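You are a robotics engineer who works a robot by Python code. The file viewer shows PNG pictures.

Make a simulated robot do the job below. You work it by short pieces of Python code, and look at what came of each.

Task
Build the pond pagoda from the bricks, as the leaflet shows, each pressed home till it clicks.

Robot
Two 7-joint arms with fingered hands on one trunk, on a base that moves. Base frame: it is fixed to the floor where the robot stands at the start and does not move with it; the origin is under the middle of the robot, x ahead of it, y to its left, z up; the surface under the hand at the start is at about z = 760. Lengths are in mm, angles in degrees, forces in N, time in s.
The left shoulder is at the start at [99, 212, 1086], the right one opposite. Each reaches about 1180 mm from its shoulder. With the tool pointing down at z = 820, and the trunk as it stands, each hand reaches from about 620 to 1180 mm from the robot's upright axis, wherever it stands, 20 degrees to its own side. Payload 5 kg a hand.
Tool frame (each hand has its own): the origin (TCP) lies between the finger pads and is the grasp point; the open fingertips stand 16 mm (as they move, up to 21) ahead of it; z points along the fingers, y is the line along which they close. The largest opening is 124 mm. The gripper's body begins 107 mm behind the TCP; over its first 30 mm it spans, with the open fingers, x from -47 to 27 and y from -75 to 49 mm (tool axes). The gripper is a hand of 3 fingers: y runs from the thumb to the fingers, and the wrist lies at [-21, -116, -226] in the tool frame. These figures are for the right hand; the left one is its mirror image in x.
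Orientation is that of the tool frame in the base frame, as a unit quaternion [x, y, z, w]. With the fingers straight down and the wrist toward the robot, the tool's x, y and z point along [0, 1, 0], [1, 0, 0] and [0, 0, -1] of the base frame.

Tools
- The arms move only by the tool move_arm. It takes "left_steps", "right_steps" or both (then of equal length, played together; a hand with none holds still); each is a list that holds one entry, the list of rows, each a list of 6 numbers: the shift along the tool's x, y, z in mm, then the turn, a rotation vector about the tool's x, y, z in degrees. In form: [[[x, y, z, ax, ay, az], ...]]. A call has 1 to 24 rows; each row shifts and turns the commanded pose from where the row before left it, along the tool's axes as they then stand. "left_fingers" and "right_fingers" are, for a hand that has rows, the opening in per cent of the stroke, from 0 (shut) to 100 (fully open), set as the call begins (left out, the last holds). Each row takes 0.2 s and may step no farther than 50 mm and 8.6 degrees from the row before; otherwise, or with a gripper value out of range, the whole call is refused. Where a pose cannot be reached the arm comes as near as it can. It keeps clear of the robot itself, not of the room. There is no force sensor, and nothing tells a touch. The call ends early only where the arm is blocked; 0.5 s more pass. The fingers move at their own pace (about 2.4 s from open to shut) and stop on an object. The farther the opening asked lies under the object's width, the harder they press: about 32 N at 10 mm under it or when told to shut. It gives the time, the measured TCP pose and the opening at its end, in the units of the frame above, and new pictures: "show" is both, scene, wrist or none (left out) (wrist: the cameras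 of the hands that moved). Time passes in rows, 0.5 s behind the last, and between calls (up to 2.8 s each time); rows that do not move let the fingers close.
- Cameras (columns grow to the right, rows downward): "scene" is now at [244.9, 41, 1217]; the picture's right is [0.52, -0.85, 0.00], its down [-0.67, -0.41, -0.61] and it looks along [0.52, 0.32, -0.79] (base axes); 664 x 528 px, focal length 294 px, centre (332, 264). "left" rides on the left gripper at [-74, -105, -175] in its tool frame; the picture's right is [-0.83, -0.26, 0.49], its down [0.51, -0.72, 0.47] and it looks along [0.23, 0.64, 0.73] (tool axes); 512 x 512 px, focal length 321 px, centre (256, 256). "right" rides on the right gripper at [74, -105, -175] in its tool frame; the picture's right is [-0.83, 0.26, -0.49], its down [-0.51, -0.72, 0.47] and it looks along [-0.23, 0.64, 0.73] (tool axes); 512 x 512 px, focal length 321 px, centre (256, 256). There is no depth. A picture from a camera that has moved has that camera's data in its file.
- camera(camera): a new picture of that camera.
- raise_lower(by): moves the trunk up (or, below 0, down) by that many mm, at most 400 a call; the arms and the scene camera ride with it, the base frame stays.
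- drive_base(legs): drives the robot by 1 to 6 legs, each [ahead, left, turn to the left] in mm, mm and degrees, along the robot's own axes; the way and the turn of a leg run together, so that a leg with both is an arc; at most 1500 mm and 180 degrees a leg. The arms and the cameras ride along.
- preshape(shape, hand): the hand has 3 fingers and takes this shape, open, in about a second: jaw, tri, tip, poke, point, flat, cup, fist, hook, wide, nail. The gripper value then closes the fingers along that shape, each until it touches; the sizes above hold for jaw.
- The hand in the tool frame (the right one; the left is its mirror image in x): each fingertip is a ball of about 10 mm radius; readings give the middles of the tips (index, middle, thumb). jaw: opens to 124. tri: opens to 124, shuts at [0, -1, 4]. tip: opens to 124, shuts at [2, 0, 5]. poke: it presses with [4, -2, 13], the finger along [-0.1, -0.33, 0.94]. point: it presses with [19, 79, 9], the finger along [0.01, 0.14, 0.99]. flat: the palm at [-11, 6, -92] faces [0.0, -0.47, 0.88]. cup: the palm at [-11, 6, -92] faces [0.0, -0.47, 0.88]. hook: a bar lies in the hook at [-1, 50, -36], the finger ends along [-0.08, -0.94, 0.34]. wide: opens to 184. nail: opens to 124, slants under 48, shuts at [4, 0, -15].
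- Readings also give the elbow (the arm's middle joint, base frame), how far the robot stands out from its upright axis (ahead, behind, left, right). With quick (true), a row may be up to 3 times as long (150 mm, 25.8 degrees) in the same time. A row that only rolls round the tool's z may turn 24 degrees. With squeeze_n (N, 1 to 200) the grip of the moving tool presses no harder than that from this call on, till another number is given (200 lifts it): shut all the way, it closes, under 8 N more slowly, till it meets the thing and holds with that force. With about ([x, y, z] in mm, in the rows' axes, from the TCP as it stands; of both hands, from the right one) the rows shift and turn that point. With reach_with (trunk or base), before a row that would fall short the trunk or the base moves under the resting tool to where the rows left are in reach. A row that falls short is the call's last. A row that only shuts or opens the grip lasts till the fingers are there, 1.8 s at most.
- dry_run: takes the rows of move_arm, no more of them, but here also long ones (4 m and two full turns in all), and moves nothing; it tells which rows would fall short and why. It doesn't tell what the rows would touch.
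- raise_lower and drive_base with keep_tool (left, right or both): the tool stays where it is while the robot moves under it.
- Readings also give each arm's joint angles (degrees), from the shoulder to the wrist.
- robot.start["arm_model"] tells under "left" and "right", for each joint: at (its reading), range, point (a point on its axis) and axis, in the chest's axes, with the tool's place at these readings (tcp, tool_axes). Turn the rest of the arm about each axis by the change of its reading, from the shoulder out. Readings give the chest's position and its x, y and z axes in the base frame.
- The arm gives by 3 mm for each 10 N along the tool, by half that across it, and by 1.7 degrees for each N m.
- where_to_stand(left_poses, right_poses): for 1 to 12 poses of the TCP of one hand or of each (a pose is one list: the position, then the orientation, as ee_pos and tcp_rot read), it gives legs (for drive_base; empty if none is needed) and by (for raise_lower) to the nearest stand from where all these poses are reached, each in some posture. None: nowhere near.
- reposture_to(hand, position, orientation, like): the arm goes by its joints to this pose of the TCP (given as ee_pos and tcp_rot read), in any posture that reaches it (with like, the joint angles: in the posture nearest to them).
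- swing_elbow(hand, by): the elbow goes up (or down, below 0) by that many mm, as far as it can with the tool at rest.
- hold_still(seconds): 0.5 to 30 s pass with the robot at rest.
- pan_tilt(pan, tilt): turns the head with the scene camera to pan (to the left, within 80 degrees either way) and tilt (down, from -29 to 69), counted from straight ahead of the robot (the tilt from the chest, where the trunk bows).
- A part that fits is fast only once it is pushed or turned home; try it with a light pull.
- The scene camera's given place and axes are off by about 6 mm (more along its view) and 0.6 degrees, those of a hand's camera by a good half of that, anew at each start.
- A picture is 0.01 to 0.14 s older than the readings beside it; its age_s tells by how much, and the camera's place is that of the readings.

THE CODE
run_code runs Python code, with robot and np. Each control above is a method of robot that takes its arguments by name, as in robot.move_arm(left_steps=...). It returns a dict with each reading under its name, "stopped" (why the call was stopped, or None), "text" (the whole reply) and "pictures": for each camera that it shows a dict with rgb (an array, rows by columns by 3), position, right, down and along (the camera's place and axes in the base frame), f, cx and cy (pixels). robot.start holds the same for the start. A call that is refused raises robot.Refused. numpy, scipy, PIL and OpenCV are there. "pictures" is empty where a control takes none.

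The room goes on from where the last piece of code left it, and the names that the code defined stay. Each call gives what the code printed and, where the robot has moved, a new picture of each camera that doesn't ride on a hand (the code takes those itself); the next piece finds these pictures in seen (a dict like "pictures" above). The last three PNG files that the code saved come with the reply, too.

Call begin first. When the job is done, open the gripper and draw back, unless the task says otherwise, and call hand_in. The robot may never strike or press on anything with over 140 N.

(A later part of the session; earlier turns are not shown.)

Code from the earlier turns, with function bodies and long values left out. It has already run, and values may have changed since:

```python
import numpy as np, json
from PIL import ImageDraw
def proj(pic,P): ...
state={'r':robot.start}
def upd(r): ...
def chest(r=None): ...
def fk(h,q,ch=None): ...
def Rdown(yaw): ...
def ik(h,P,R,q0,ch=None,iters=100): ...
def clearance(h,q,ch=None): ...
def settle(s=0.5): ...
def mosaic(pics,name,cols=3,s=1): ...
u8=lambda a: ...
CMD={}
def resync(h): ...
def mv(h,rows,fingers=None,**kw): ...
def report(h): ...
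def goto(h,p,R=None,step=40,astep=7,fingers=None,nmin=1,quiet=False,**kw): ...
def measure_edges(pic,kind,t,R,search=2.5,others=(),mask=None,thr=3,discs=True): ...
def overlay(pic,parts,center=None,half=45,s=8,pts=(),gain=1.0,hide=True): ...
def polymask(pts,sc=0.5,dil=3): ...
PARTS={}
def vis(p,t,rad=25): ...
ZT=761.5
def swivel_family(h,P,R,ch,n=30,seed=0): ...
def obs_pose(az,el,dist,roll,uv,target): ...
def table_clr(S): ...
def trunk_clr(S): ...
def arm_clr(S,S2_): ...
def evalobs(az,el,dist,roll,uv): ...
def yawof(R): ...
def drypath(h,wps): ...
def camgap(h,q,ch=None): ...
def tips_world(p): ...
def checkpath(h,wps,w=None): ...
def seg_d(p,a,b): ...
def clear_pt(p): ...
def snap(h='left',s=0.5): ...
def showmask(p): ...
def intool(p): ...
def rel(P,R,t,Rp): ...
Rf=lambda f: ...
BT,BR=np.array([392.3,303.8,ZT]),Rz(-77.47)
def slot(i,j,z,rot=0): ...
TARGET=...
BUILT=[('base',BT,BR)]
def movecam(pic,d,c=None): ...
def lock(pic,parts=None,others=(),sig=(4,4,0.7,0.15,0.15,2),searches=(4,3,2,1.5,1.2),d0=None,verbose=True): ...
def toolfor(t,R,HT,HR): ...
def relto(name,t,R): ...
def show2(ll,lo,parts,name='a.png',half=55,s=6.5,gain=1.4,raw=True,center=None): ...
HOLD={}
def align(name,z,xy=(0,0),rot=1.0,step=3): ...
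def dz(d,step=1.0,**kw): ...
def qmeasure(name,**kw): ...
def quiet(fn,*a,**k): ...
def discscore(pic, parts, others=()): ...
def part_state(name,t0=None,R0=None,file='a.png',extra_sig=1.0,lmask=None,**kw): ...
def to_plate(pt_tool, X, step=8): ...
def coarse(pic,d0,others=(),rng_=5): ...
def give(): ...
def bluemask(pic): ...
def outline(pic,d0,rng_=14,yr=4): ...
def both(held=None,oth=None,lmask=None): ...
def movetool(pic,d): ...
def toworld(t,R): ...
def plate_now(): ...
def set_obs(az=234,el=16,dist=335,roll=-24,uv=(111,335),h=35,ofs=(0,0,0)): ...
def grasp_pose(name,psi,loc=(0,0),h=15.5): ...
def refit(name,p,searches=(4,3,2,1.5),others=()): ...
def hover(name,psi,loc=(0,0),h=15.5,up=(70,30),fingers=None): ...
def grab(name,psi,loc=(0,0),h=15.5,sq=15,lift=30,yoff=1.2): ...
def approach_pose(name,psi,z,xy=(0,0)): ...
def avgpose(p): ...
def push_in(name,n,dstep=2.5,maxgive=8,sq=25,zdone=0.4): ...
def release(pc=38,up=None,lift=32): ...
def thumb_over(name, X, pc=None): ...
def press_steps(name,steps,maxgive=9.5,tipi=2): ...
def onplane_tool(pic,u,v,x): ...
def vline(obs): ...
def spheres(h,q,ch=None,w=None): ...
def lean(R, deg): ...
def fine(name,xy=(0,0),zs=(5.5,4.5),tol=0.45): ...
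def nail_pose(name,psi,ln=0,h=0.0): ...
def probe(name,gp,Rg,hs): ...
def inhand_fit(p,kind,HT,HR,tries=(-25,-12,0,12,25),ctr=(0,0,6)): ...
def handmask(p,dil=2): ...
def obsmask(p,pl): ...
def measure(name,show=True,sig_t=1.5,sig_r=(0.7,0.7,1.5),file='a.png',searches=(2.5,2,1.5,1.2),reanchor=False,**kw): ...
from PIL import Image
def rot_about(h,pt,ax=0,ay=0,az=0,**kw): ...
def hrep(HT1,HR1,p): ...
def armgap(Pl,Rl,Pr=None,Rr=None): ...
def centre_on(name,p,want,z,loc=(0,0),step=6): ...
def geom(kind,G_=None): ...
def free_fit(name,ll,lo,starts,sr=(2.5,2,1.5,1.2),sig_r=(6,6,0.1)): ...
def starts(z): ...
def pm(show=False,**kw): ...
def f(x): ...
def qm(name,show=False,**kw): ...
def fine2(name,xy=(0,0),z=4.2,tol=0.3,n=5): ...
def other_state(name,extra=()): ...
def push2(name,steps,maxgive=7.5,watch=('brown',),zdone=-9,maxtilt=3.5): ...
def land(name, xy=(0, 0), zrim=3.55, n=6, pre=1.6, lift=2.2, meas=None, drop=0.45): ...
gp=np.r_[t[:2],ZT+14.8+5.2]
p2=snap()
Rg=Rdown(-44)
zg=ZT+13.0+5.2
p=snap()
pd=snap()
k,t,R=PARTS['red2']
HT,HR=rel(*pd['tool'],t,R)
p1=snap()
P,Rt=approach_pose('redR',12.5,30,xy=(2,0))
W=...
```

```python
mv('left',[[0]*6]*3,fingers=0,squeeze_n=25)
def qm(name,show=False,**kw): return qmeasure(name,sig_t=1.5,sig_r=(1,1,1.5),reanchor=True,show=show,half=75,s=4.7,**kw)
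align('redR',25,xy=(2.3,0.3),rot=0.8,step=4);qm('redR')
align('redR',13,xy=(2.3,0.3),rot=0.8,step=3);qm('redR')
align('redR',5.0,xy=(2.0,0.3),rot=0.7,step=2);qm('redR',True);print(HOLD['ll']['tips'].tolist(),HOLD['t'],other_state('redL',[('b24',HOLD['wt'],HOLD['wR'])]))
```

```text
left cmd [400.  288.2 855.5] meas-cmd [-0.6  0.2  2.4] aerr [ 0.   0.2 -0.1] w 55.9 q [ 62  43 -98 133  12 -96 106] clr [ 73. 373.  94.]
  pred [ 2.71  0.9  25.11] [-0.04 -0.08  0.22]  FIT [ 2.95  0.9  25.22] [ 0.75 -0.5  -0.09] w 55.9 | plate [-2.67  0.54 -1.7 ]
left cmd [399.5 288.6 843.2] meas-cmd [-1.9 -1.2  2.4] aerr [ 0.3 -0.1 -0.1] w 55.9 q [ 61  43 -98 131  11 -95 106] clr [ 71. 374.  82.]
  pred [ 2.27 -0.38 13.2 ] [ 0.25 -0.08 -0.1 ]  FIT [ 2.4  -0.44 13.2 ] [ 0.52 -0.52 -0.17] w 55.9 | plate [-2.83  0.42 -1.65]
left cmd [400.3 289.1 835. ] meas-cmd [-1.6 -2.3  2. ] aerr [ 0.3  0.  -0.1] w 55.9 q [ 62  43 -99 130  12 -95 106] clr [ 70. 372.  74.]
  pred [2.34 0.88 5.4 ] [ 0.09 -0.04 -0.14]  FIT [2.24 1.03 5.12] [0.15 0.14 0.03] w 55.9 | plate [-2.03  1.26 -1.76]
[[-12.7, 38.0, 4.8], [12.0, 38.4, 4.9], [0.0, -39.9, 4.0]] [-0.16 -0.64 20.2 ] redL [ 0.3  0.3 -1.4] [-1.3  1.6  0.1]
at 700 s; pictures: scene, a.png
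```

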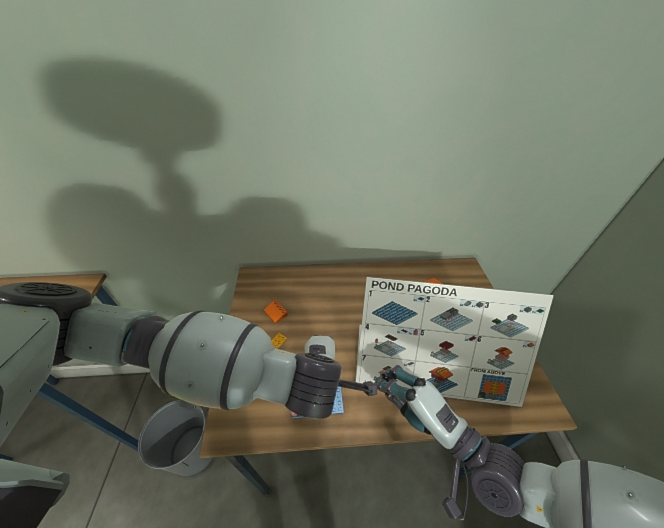

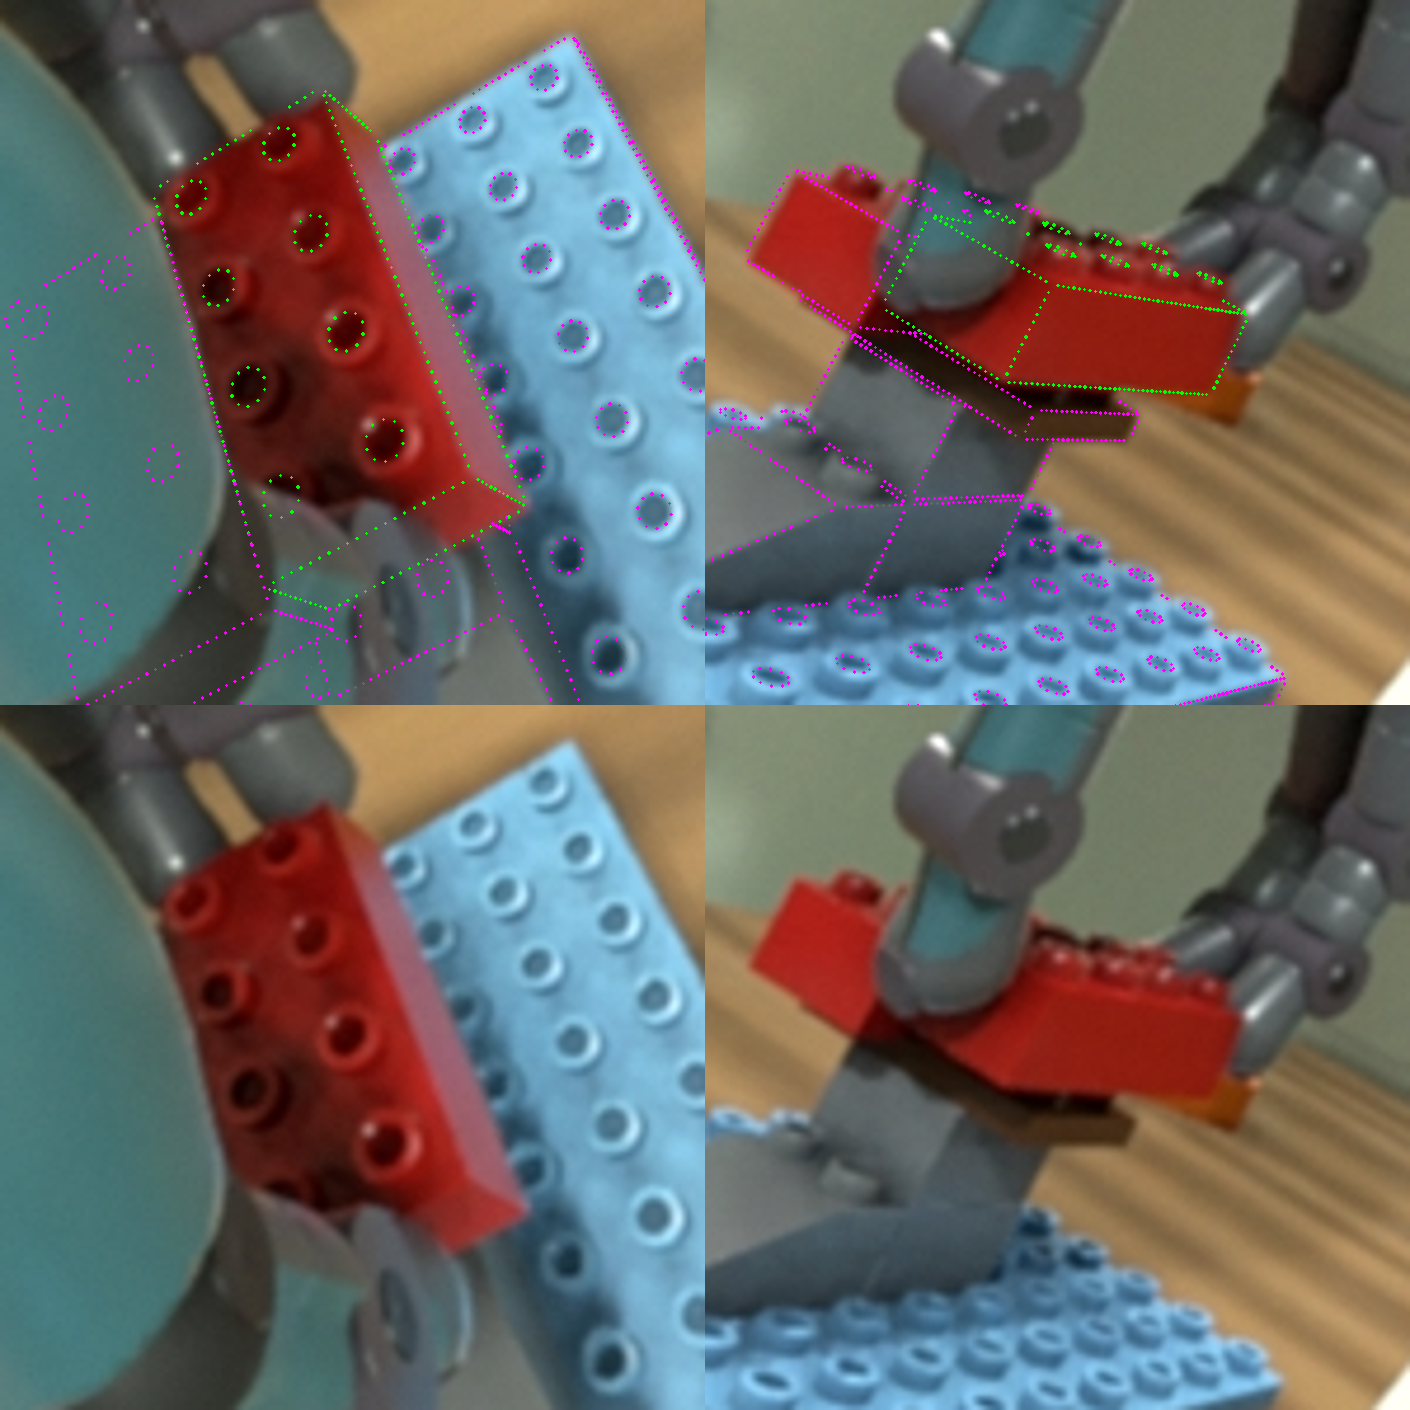

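```python
mv('left',[[0]*6]*4,fingers=0,squeeze_n=8);qm('redR');print(HOLD['ll']['tips'].tolist(),HOLD['t'])
align('redR',4.8,xy=(1.0,0.3),rot=0.7,step=1);qm('redR')
align('redR',4.5,xy=(0.2,0.2),rot=0.5,step=1);qm('redR',True)
```

```text
pred [2.26 1.03 5.07] [0.15 0.13 0.02]  FIT [2.5  0.77 4.97] [-0.02 -0.14  0.4 ] w 57.7 | plate [-2.03  1.07 -1.8 ]
[[-12.1, 38.6, 5.0], [13.4, 37.4, 4.8], [0.1, -41.8, 3.5]] [-0.41 -0.89 20.3 ]
left cmd [399.5 290.4 834.9] meas-cmd [-1.8  1.1  2.7] aerr [ 0.3 -0.1  0.1] w 57.7 q [ 62  43 -99 130  12 -94 106] clr [ 71. 373.  74.]
  pred [ 0.51 -0.04  4.21] [-0.02 -0.04  0.42]  FIT [0.44 0.08 3.86] [-0.13 -0.25  0.4 ] w 57.7 | plate [-2.17  0.96 -1.75]
left cmd [399.5 290.6 835.5] meas-cmd [-1.4 -0.3  3. ] aerr [ 0.1  0.  -0.1] w 57.7 q [ 62  43 -99 131  12 -94 106] clr [ 72. 373.  75.]
  pred [0.36 0.03 4.91] [-0.1  -0.31 -0.11]  FIT [0.36 0.04 4.83] [-0.16 -0.35 -0.08] w 57.7 | plate [-2.19  0.98 -1.79]
at 704 s; pictures: scene, a.png
```

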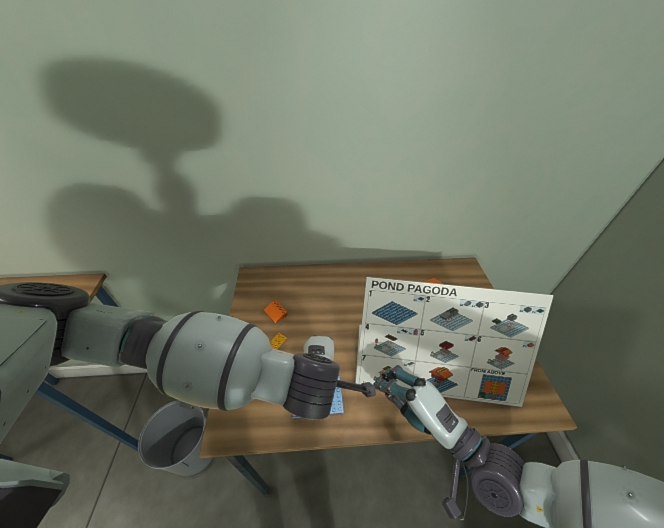

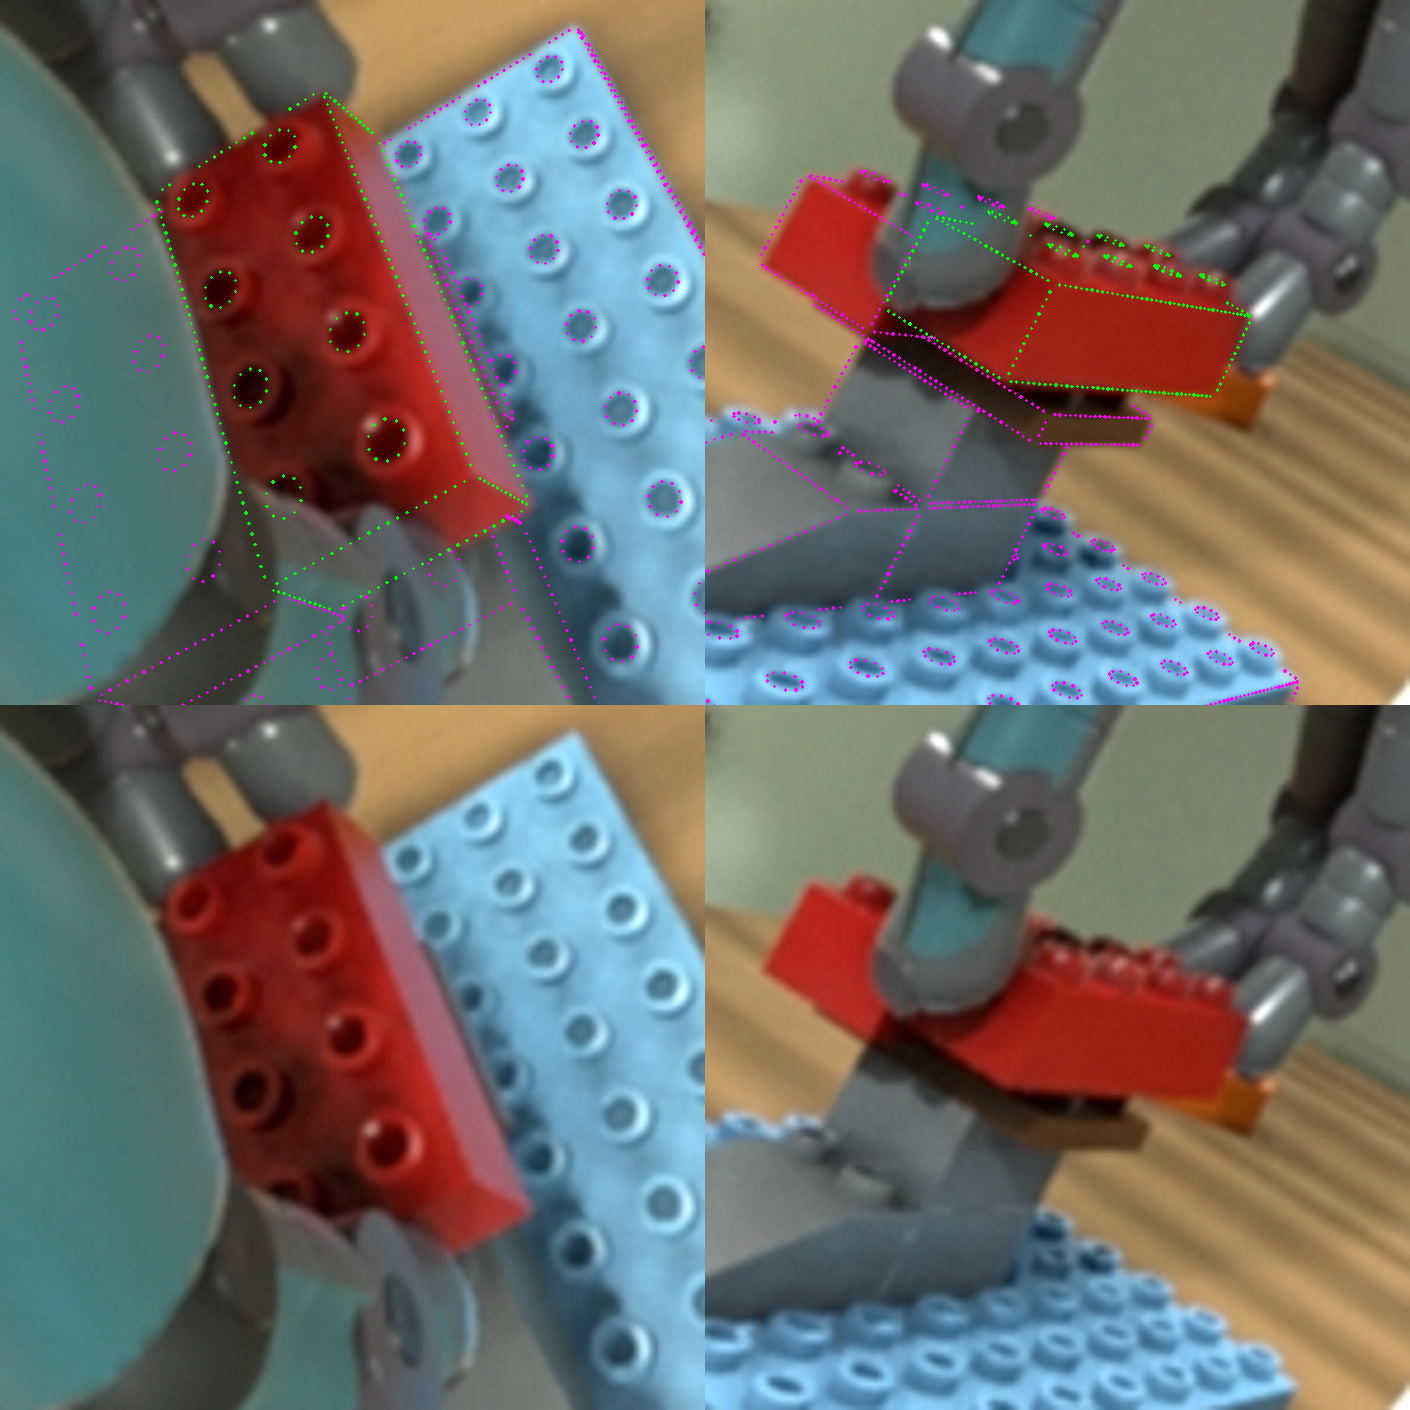

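```python
state['loaded']=True
goto('left',CMD['left'][0]+BR@np.array([-0.2,0.1,-1.3]),step=1,quiet=True);qm('redR');print(give())
dz(-1.3,step=1,quiet=True);qm('redR',True);print(give())
state['loaded']=False
```

```text
pred [0.55 1.07 3.85] [-0.17 -0.23 -0.06]  FIT [0.51 1.1  3.76] [-0.12 -0.38 -0.09] w 57.7 | plate [-1.57  0.42 -1.81]
2.514547237530735
  pred [0.01 0.42 2.67] [-0.07 -0.38  0.65]  FIT [-0.4   0.47  2.73] [-0.05 -0.66 -0.19] w 57.7 | plate [-2.28  0.52 -0.94]
3.364547237530701
at 706 s; pictures: scene, a.png
```

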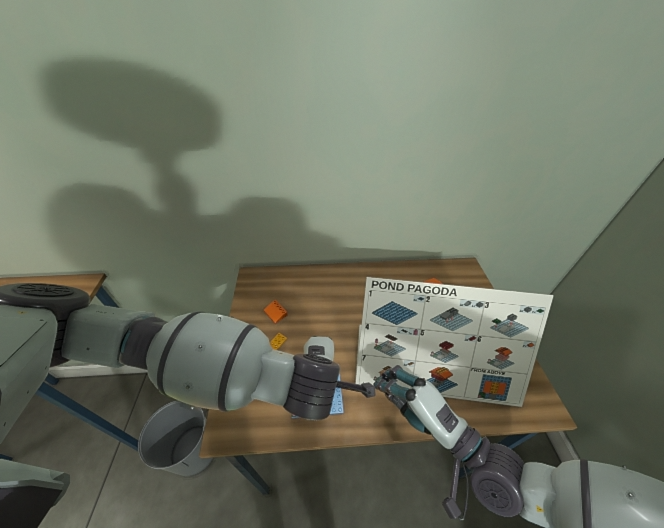

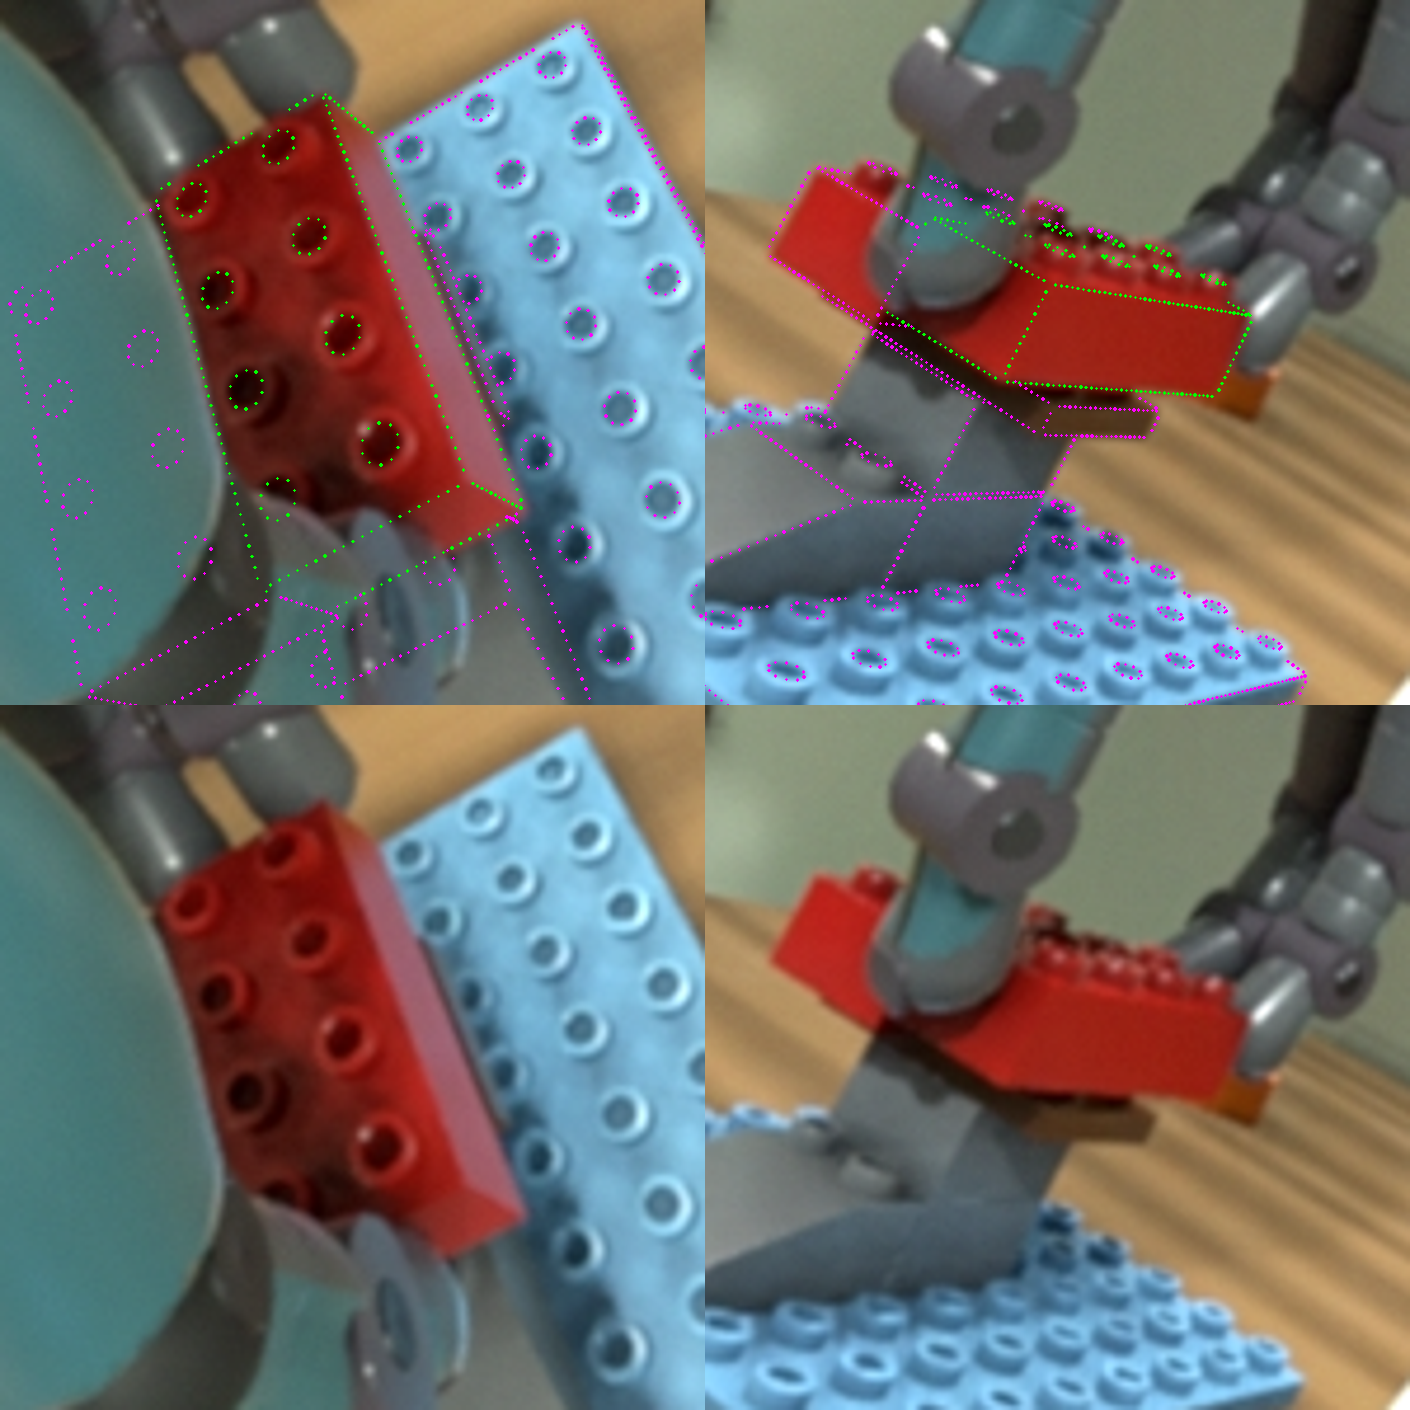

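```python
mv('left',[[0]*6]*3,fingers=0,squeeze_n=22)
push2('redR',[1.5,1.5,1.5,1.5,1.5,1.2],maxgive=8.5,watch=('brown','redL'))
```

```text
pred [-0.7   0.32  2.07] [-0.11 -0.68  0.11]  FIT [-0.38  0.58  2.22] [-0.26 -0.7  -0.1 ] w 56.3 | plate [-2.03  0.96 -0.77]
    give 3.8 inhand [-0.2 -0.4 20.6] brown [ 0.1 -0.1 -0.3] [-0.1 -0.1 -0.1] redL [ 0.3  0.3 -0.7] [0.2 2.8 0.2]
  pred [-0.31  0.6   1.92] [-0.24 -0.69 -0.14]  FIT [-0.35  0.59  1.99] [-0.29 -0.7  -0.02] w 56.3 | plate [-1.98  1.01 -0.8 ]
    give 5.0 inhand [-0.2 -0.4 20.5] brown [ 0.1 -0.1 -0.4] [-0.5 -0.2 -0. ] redL [ 0.3  0.4 -0.9] [-0.2  2.5  0.1]
  pred [-0.47  0.66  1.61] [-0.29 -0.76 -0.09]  FIT [-0.42  0.76  1.76] [-0.28 -0.47 -0.03] w 56.3 | plate [-2.31  0.67 -0.81]
    give 6.3 inhand [-0.2 -0.3 20.4] brown [ 0.1 -0.1 -0.3] [-0.3 -0.  -0.1] redL [ 0.3  0.3 -0.8] [-0.1  2.2  0.1]
  pred [-0.31  0.76  1.45] [-0.24 -0.43 -0.03]  FIT [-0.34  0.67  1.46] [-0.28 -0.45  0.13] w 56.3 | plate [-2.23  0.96 -0.77]
    give 7.4 inhand [-0.2 -0.4 20.4] brown [ 0.2 -0.1 -0.4] [-0.3 -0.1 -0.1] redL [ 0.3  0.3 -1.2] [-0.6  2.8  0.1]
  pred [-0.34  0.65 -0.37] [-0.27 -0.42  0.14]  FIT [-0.4   0.65 -0.09] [-0.09 -0.04  0.15] w 56.3 | plate [-2.56  0.64 -0.68]
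    give 7.2 inhand [-0.1 -0.4 20.1] brown [-0.  -0.1 -0.3] [ 0.   0.1 -0. ] redL [ 0.4  0.4 -0.9] [-0.   2.9  0.1]
  pred [-0.65  0.68 -1.02] [-0.05 -0.12  0.03]  FIT [-0.49  0.66 -0.87] [-0.09 -0.16  0.2 ] w 56.3 | plate [-2.72  0.64 -0.6 ]
    give 7.6 inhand [-0.3 -0.5 20. ] brown [-0.1 -0.1 -0.3] [0.2 0.1 0. ] redL [ 0.3  0.3 -1.1] [-0.5  3.1  0. ]
at 714 s; pictures: scene, a.png
```

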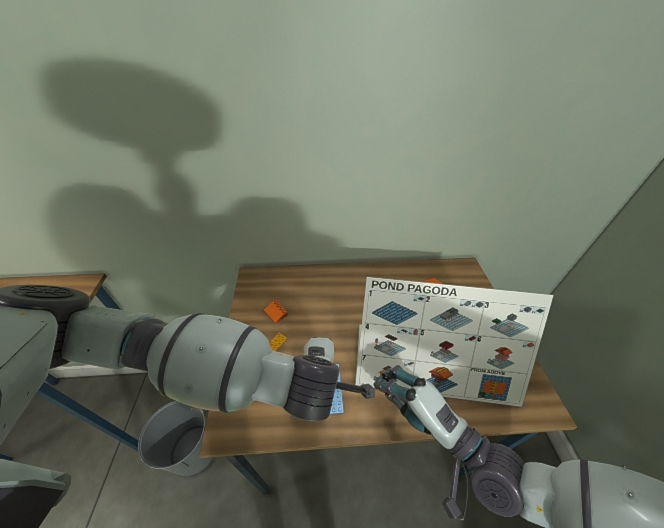

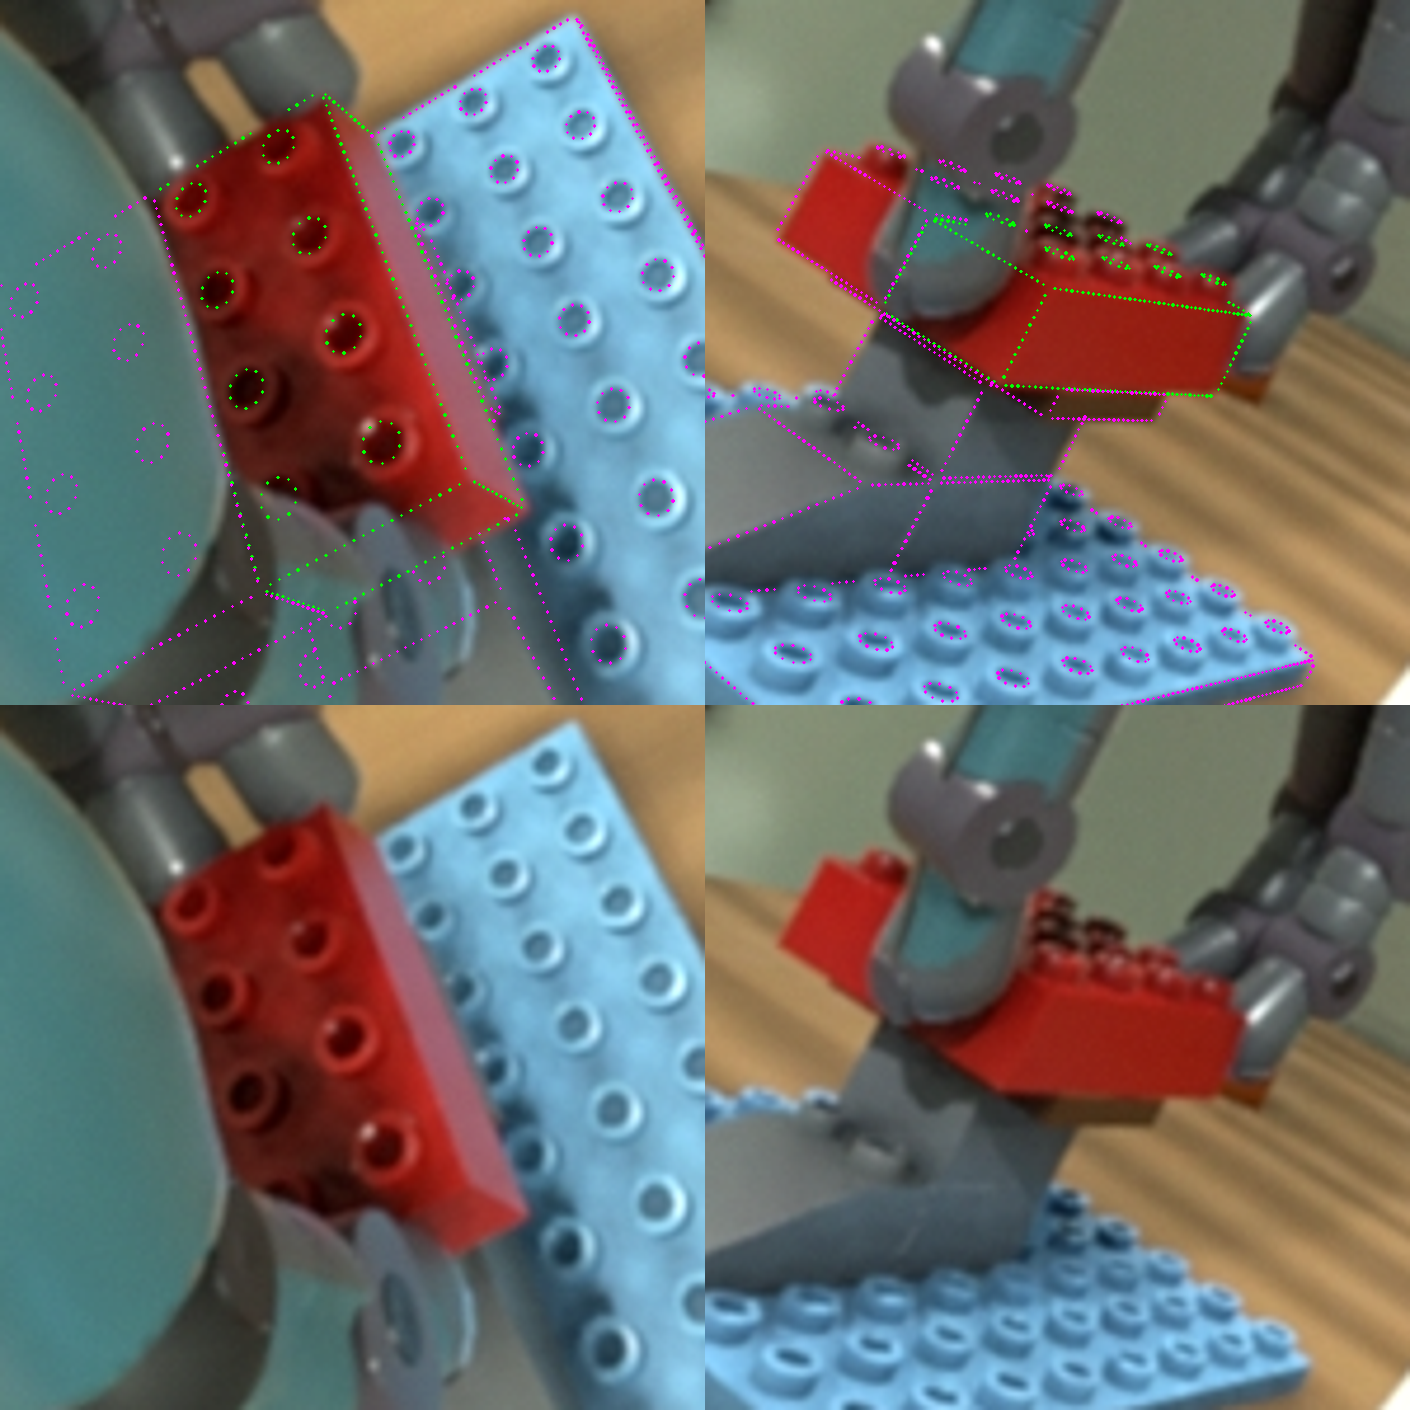

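```python
push2('redR',[1.3],maxgive=9.5,watch=('brown',))
dz(5.5,step=2,quiet=True);mv('left',[[0]*6]*2,fingers=0,squeeze_n=8);mv('left',[[0]*6],fingers=62);dz(40,step=8,quiet=True)
t1,R1=part_state('redR',HOLD['wt'],HOLD['wR'],half=75,s=4.7)
for n in ('redL','brown'): print(other_state(n,[('b24',t1,R1)]))
```

```text
pred [-0.44  0.74 -1.06] [-0.07 -0.19  0.18]  FIT [-0.33  0.74 -1.01] [ 0.04 -0.05  0.45] w 56.1 | plate [-2.39  0.89 -0.7 ]
    give 8.6 inhand [-0.4 -0.4 19.9] brown [ 0.  -0.1 -0.4] [0.1 0.4 0. ]
redR rel [-0.07  0.19 -0.98] [-0.19 -0.57  0.61] gaps {'+16,-32': -0.7, '+16,+32': -0.9, '-16,-32': -1.0, '-16,+32': -1.2} | dl [-0.72 -1.11  1.57 -2.01] do [-1.88  2.33 -1.93]
redL [-0.2 -0.  -0.3] [-0.3  0.7  0.1]
brown [-0.1 -0.  -0.4] [-0.1  0.4  0.1]
at 720 s; pictures: scene, a.png
```

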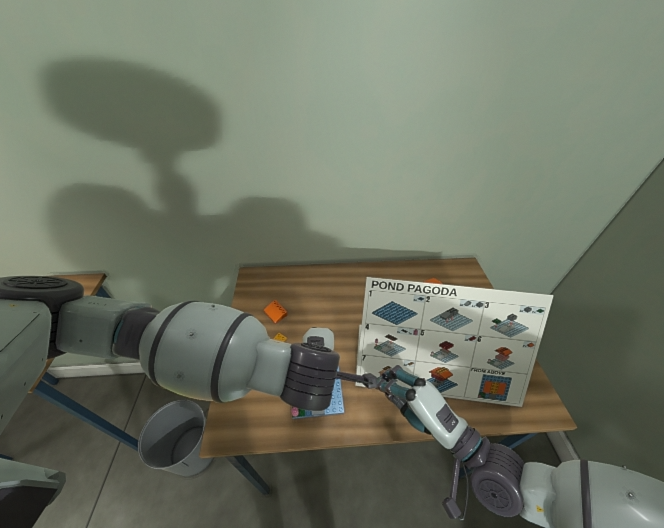

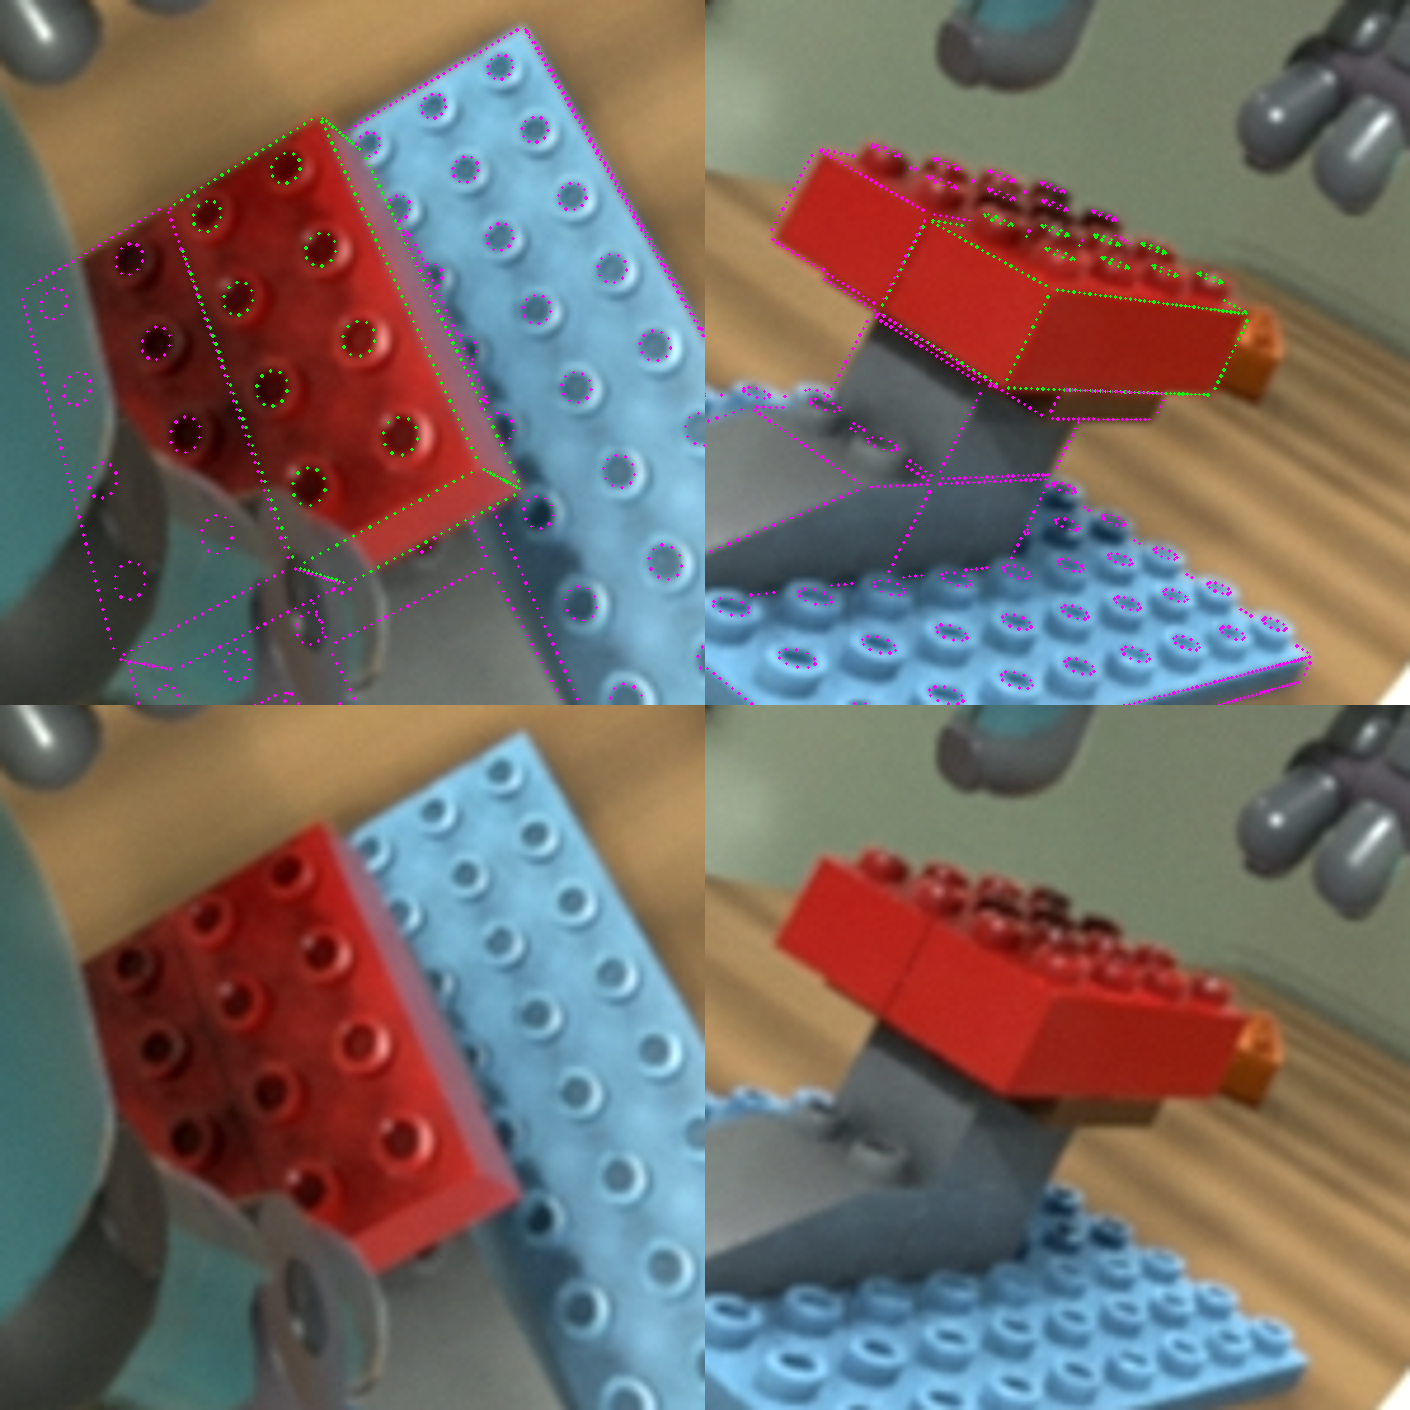

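```python
BUILT.append(TARGET['redR'])
goto('left',(450,400,905),Rdown(-10),step=22,astep=5)
r=upd(robot.pan_tilt(pan=0,tilt=69));ps=r['pictures']['scene']
im=Image.fromarray(u8(ps['rgb']*1.3)).resize((1328,1056),Image.BICUBIC);d=ImageDraw.Draw(im)
for x in range(0,701,100):
    for y in range(-300,801,100):
        u,v=proj(ps,np.array([x,y,0.]))[0]*2;d.ellipse([u-2,v-2,u+2,v+2],fill=(255,0,0))
        if x%200==0 and y%200==0: d.text((u+3,v),f'{x},{y}',fill=(255,255,0))
im.save('b.png')
k,t,R=PARTS['org2'];print(t,yawof(R))
cp,cR=chest()
for fw,lf in ((0,0),(60,0),(90,0),(110,0),(130,0),(110,-40),(110,40)):
    gp,Rg=grasp_pose('org2',-57,loc=(0,8),h=10.7);ch=(cp+[fw,lf,0],cR)
    q,ok=ik('left',gp,Rg,np.array([77,5,-98,38,95,-31,-18.]),ch);print(fw,lf,ok,q.round(),clearance('left',q,ch).round(),fk('left',q,ch)[2][3].round())
```

```text
left cmd [450. 400. 905.] meas-cmd [-1.6  2.1  5. ] aerr [ 0.3 -0.  -0.6] w 76.7 q [ 73  65 -98 134  22 -62  77] clr [154. 300. 147.]
[809.67 -17.28 761.5 ] 123.03920880140625
0 0 True [ 74. -13. -91.  17. 102. -36. -41.] [-26.  81.  14.] [ 396.  275. 1175.]
60 0 True [  78.   -0. -105.   48.   89.  -29.   -9.] [ 2. 81. 14.] [ 485.  381. 1190.]
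90 0 True [  80.    2. -108.   56.   82.  -27.    3.] [21. 81. 14.] [ 521.  404. 1202.]
110 0 True [  81.    4. -111.   61.   77.  -26.   11.] [31. 81. 14.] [ 545.  414. 1212.]
130 0 True [  82.    5. -113.   65.   71.  -25.   18.] [40. 81. 14.] [ 567.  424. 1218.]
110 -40 True [  82.    8. -111.   65.   76.  -25.   11.] [32. 81. 14.] [ 545.  412. 1216.]
110 40 True [  80.   -1. -111.   56.   79.  -26.   10.] [29. 81. 14.] [ 540.  415. 1206.]
at 723 s; pictures: scene, b.png
```

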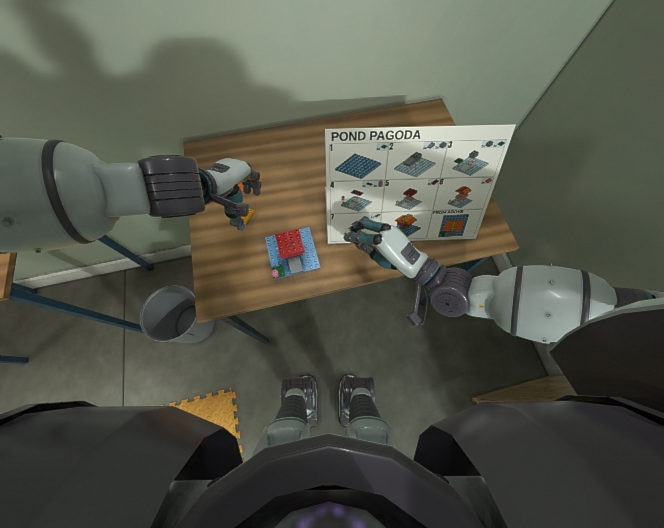

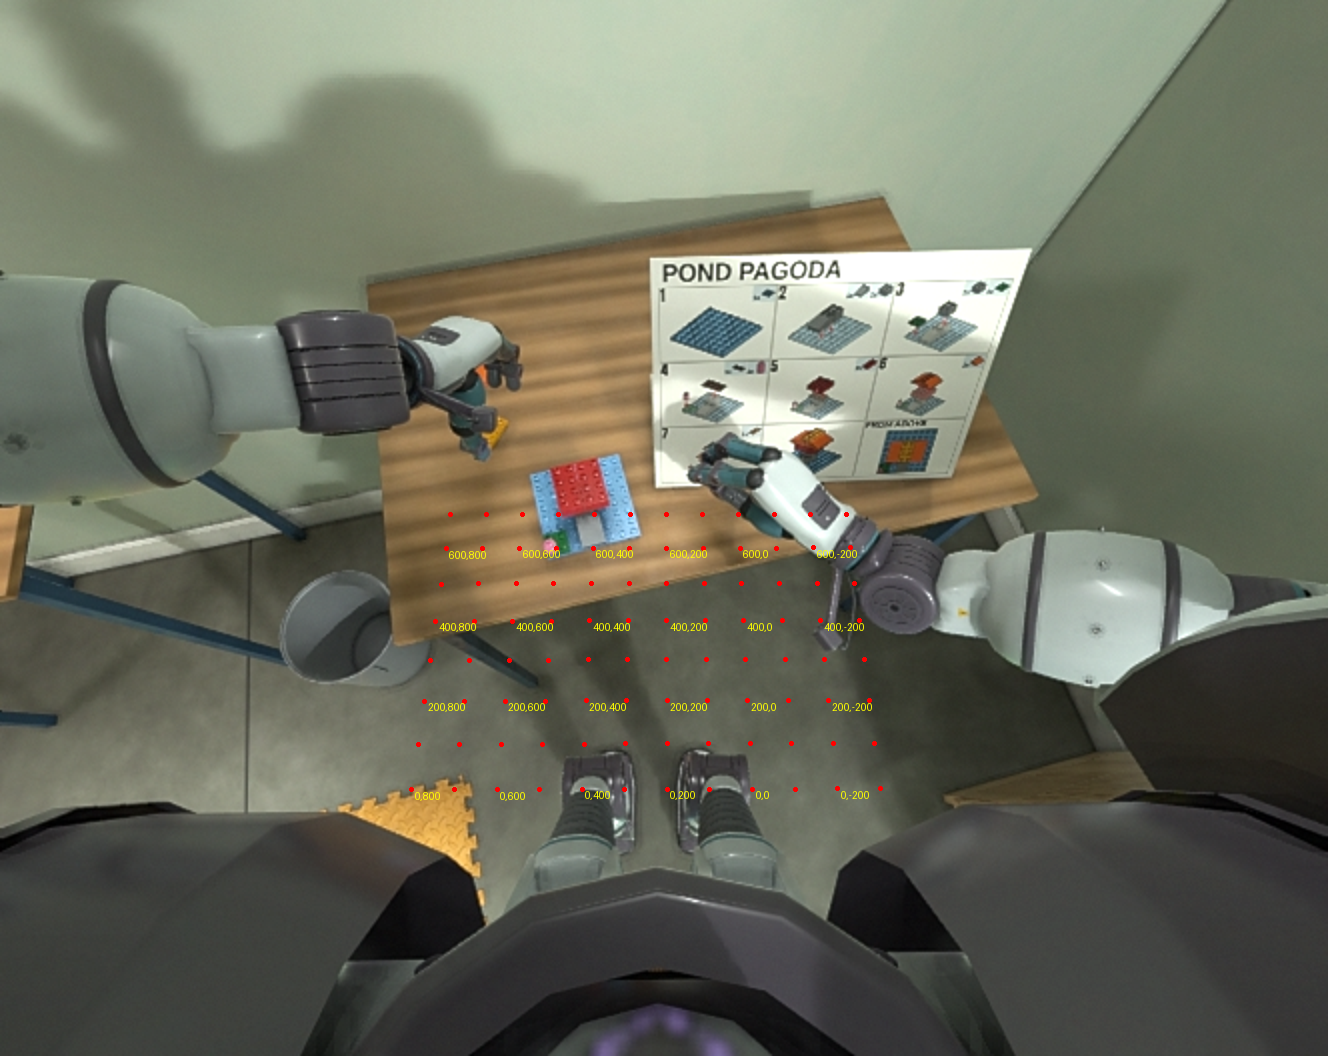

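```python
OBS_SAVE=(CMD['right'][0].copy(),CMD['right'][1].copy());print(state['r']['right_joint angles'])
Pr=CMD['right'][0]+[-125,-25,10]
checkpath('right',[(Pr,CMD['right'][1])]);drypath('right',[(Pr,CMD['right'][1])])
```

```text
[35.4, 61.3, -87.4, 116.7, -115.4, -40.6, 157.6]
[258. 122. 891.] ok True q [  27.   68.  -92.  124. -120.  -48.  151.] clr [ 97. 487.  73.] elbow [  44. -435. 1171.] camgap (0, 999)
every row is in reach
right fingertips at the last pose, as now bent (base frame): [[254.0, 134.0, 895.0], [272.0, 116.0, 891.0], [258.0, 122.0, 888.0]]
at 723 s; pictures: scene
```

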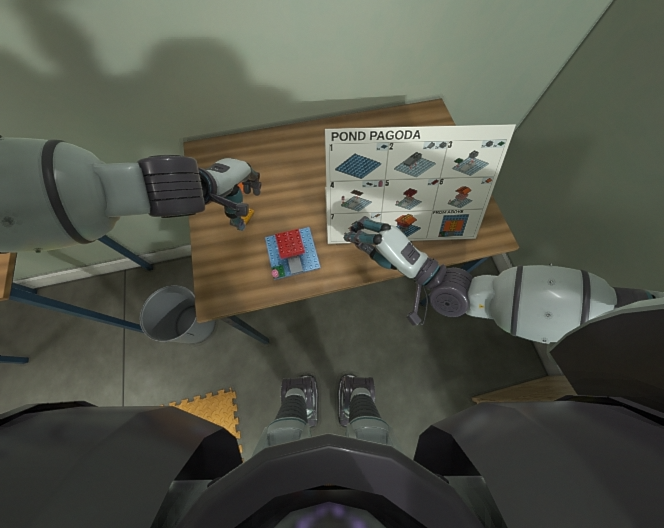

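```python
r=upd(robot.drive_base(legs=[[120,0,0]],keep_tool='right'));print(r['text'])
settle(0.8);resync('left');resync('right');report('left');report('right')
```

```text
t: 725.4
left_ee_pos: [569.9, 399.0, 907.9]
left_tcp_rot: [0.768, 0.64, 0.001, -0.002]
left_width: 76.7
left_shape: tri
left_fingertips: [[-12.4, 48.2, 5.3], [12.0, 47.7, 5.5], [-0.1, -49.9, 4.0]]
left_joint angles: [73.0, 65.1, -98.5, 133.7, 21.7, -62.5, 77.1]
left_elbow: [312.2, 837.0, 1263.9]
right_ee_pos: [382.0, 148.1, 881.3]
right_tcp_rot: [0.308, 0.811, 0.479, 0.131]
right_width: 0.0
right_shape: jaw
right_fingertips: [[10.5, 4.2, 4.7], [-14.9, 1.2, 2.1], [-1.6, -3.1, 2.2]]
right_joint angles: [26.0, 64.9, -90.9, 123.6, -118.1, -46.5, 148.1]
right_elbow: [170.5, -422.2, 1147.1]
trunk travel left (down, up): [-554.0, 9.0]
robot x, y, heading: [90.5, 206.3, -0.0]
stands out: [570.0, 260.0, 708.0, 709.0]
chest position: [83.4, 208.1, 1374.3]
chest axes: [[0.9874, -0.0018, -0.1582], [0.0018, 1.0, 0.0], [0.1582, -0.0003, 0.9874]]
head pan, tilt: [0.0, 68.6]
left cmd [568.  400.7 908.7] meas-cmd [ 0.2 -0.3  0.3] aerr [0. 0. 0.] w 76.7 q [ 73  65 -98 134  22 -63  77] clr [160. 183. 145.]
right cmd [381.3 148.1 881.7] meas-cmd [-0.1 -0.  -0.2] aerr [-0. -0.  0.] w 0.0 q [  26   65  -91  124 -118  -46  148] clr [ 84. 473.  72.]
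at 726 s; pictures: scene
```

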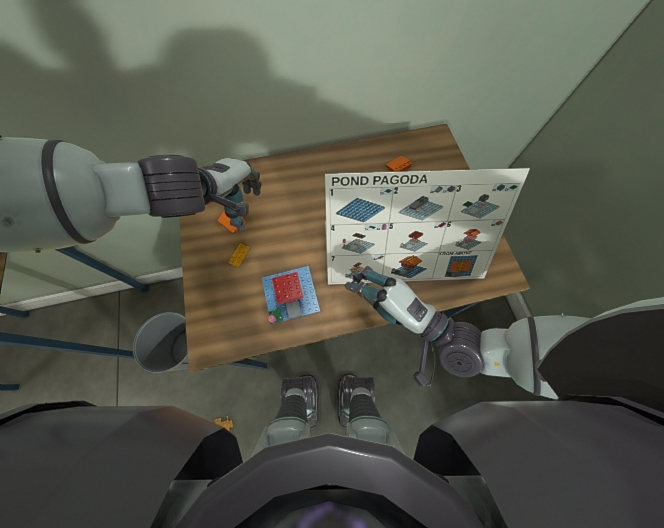

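```python
upd(robot.pan_tilt(pan=0,tilt=52))
state['w']=78
gp,Rg=grasp_pose('org2',-57,loc=(0,8),h=10.7)
W=[((660,360,900),Rdown(-48)),((760,210,870),Rg),((805,70,845),Rg),(gp+[0,0,45],Rg),(gp,Rg)]
checkpath('left',W)
```

```text
[660. 360. 900.] ok True q [  88.   57. -109.  115.   55.  -33.   26.] clr [142. 125. 137.] elbow [ 382.  804. 1304.] camgap (0, 999)
[760. 210. 870.] ok True q [  89.   34. -110.   94.   70.  -29.   13.] clr [ 59.  70. 107.] elbow [ 507.  662. 1284.] camgap (0, 999)
[805.  70. 845.] ok True q [  86.   17. -108.   78.   72.  -30.   14.] clr [55. 57. 82.] elbow [ 554.  527. 1252.] camgap (0, 999)
[803. -22. 822.] ok True q [  83.    7. -107.   68.   71.  -30.   16.] clr [56. 59. 59.] elbow [ 559.  440. 1227.] camgap (0, 999)
[803. -22. 777.] ok True q [  80.    5. -108.   63.   72.  -28.   13.] clr [31. 79. 14.] elbow [ 550.  425. 1200.] camgap (0, 999)
at 727 s; pictures: scene
```

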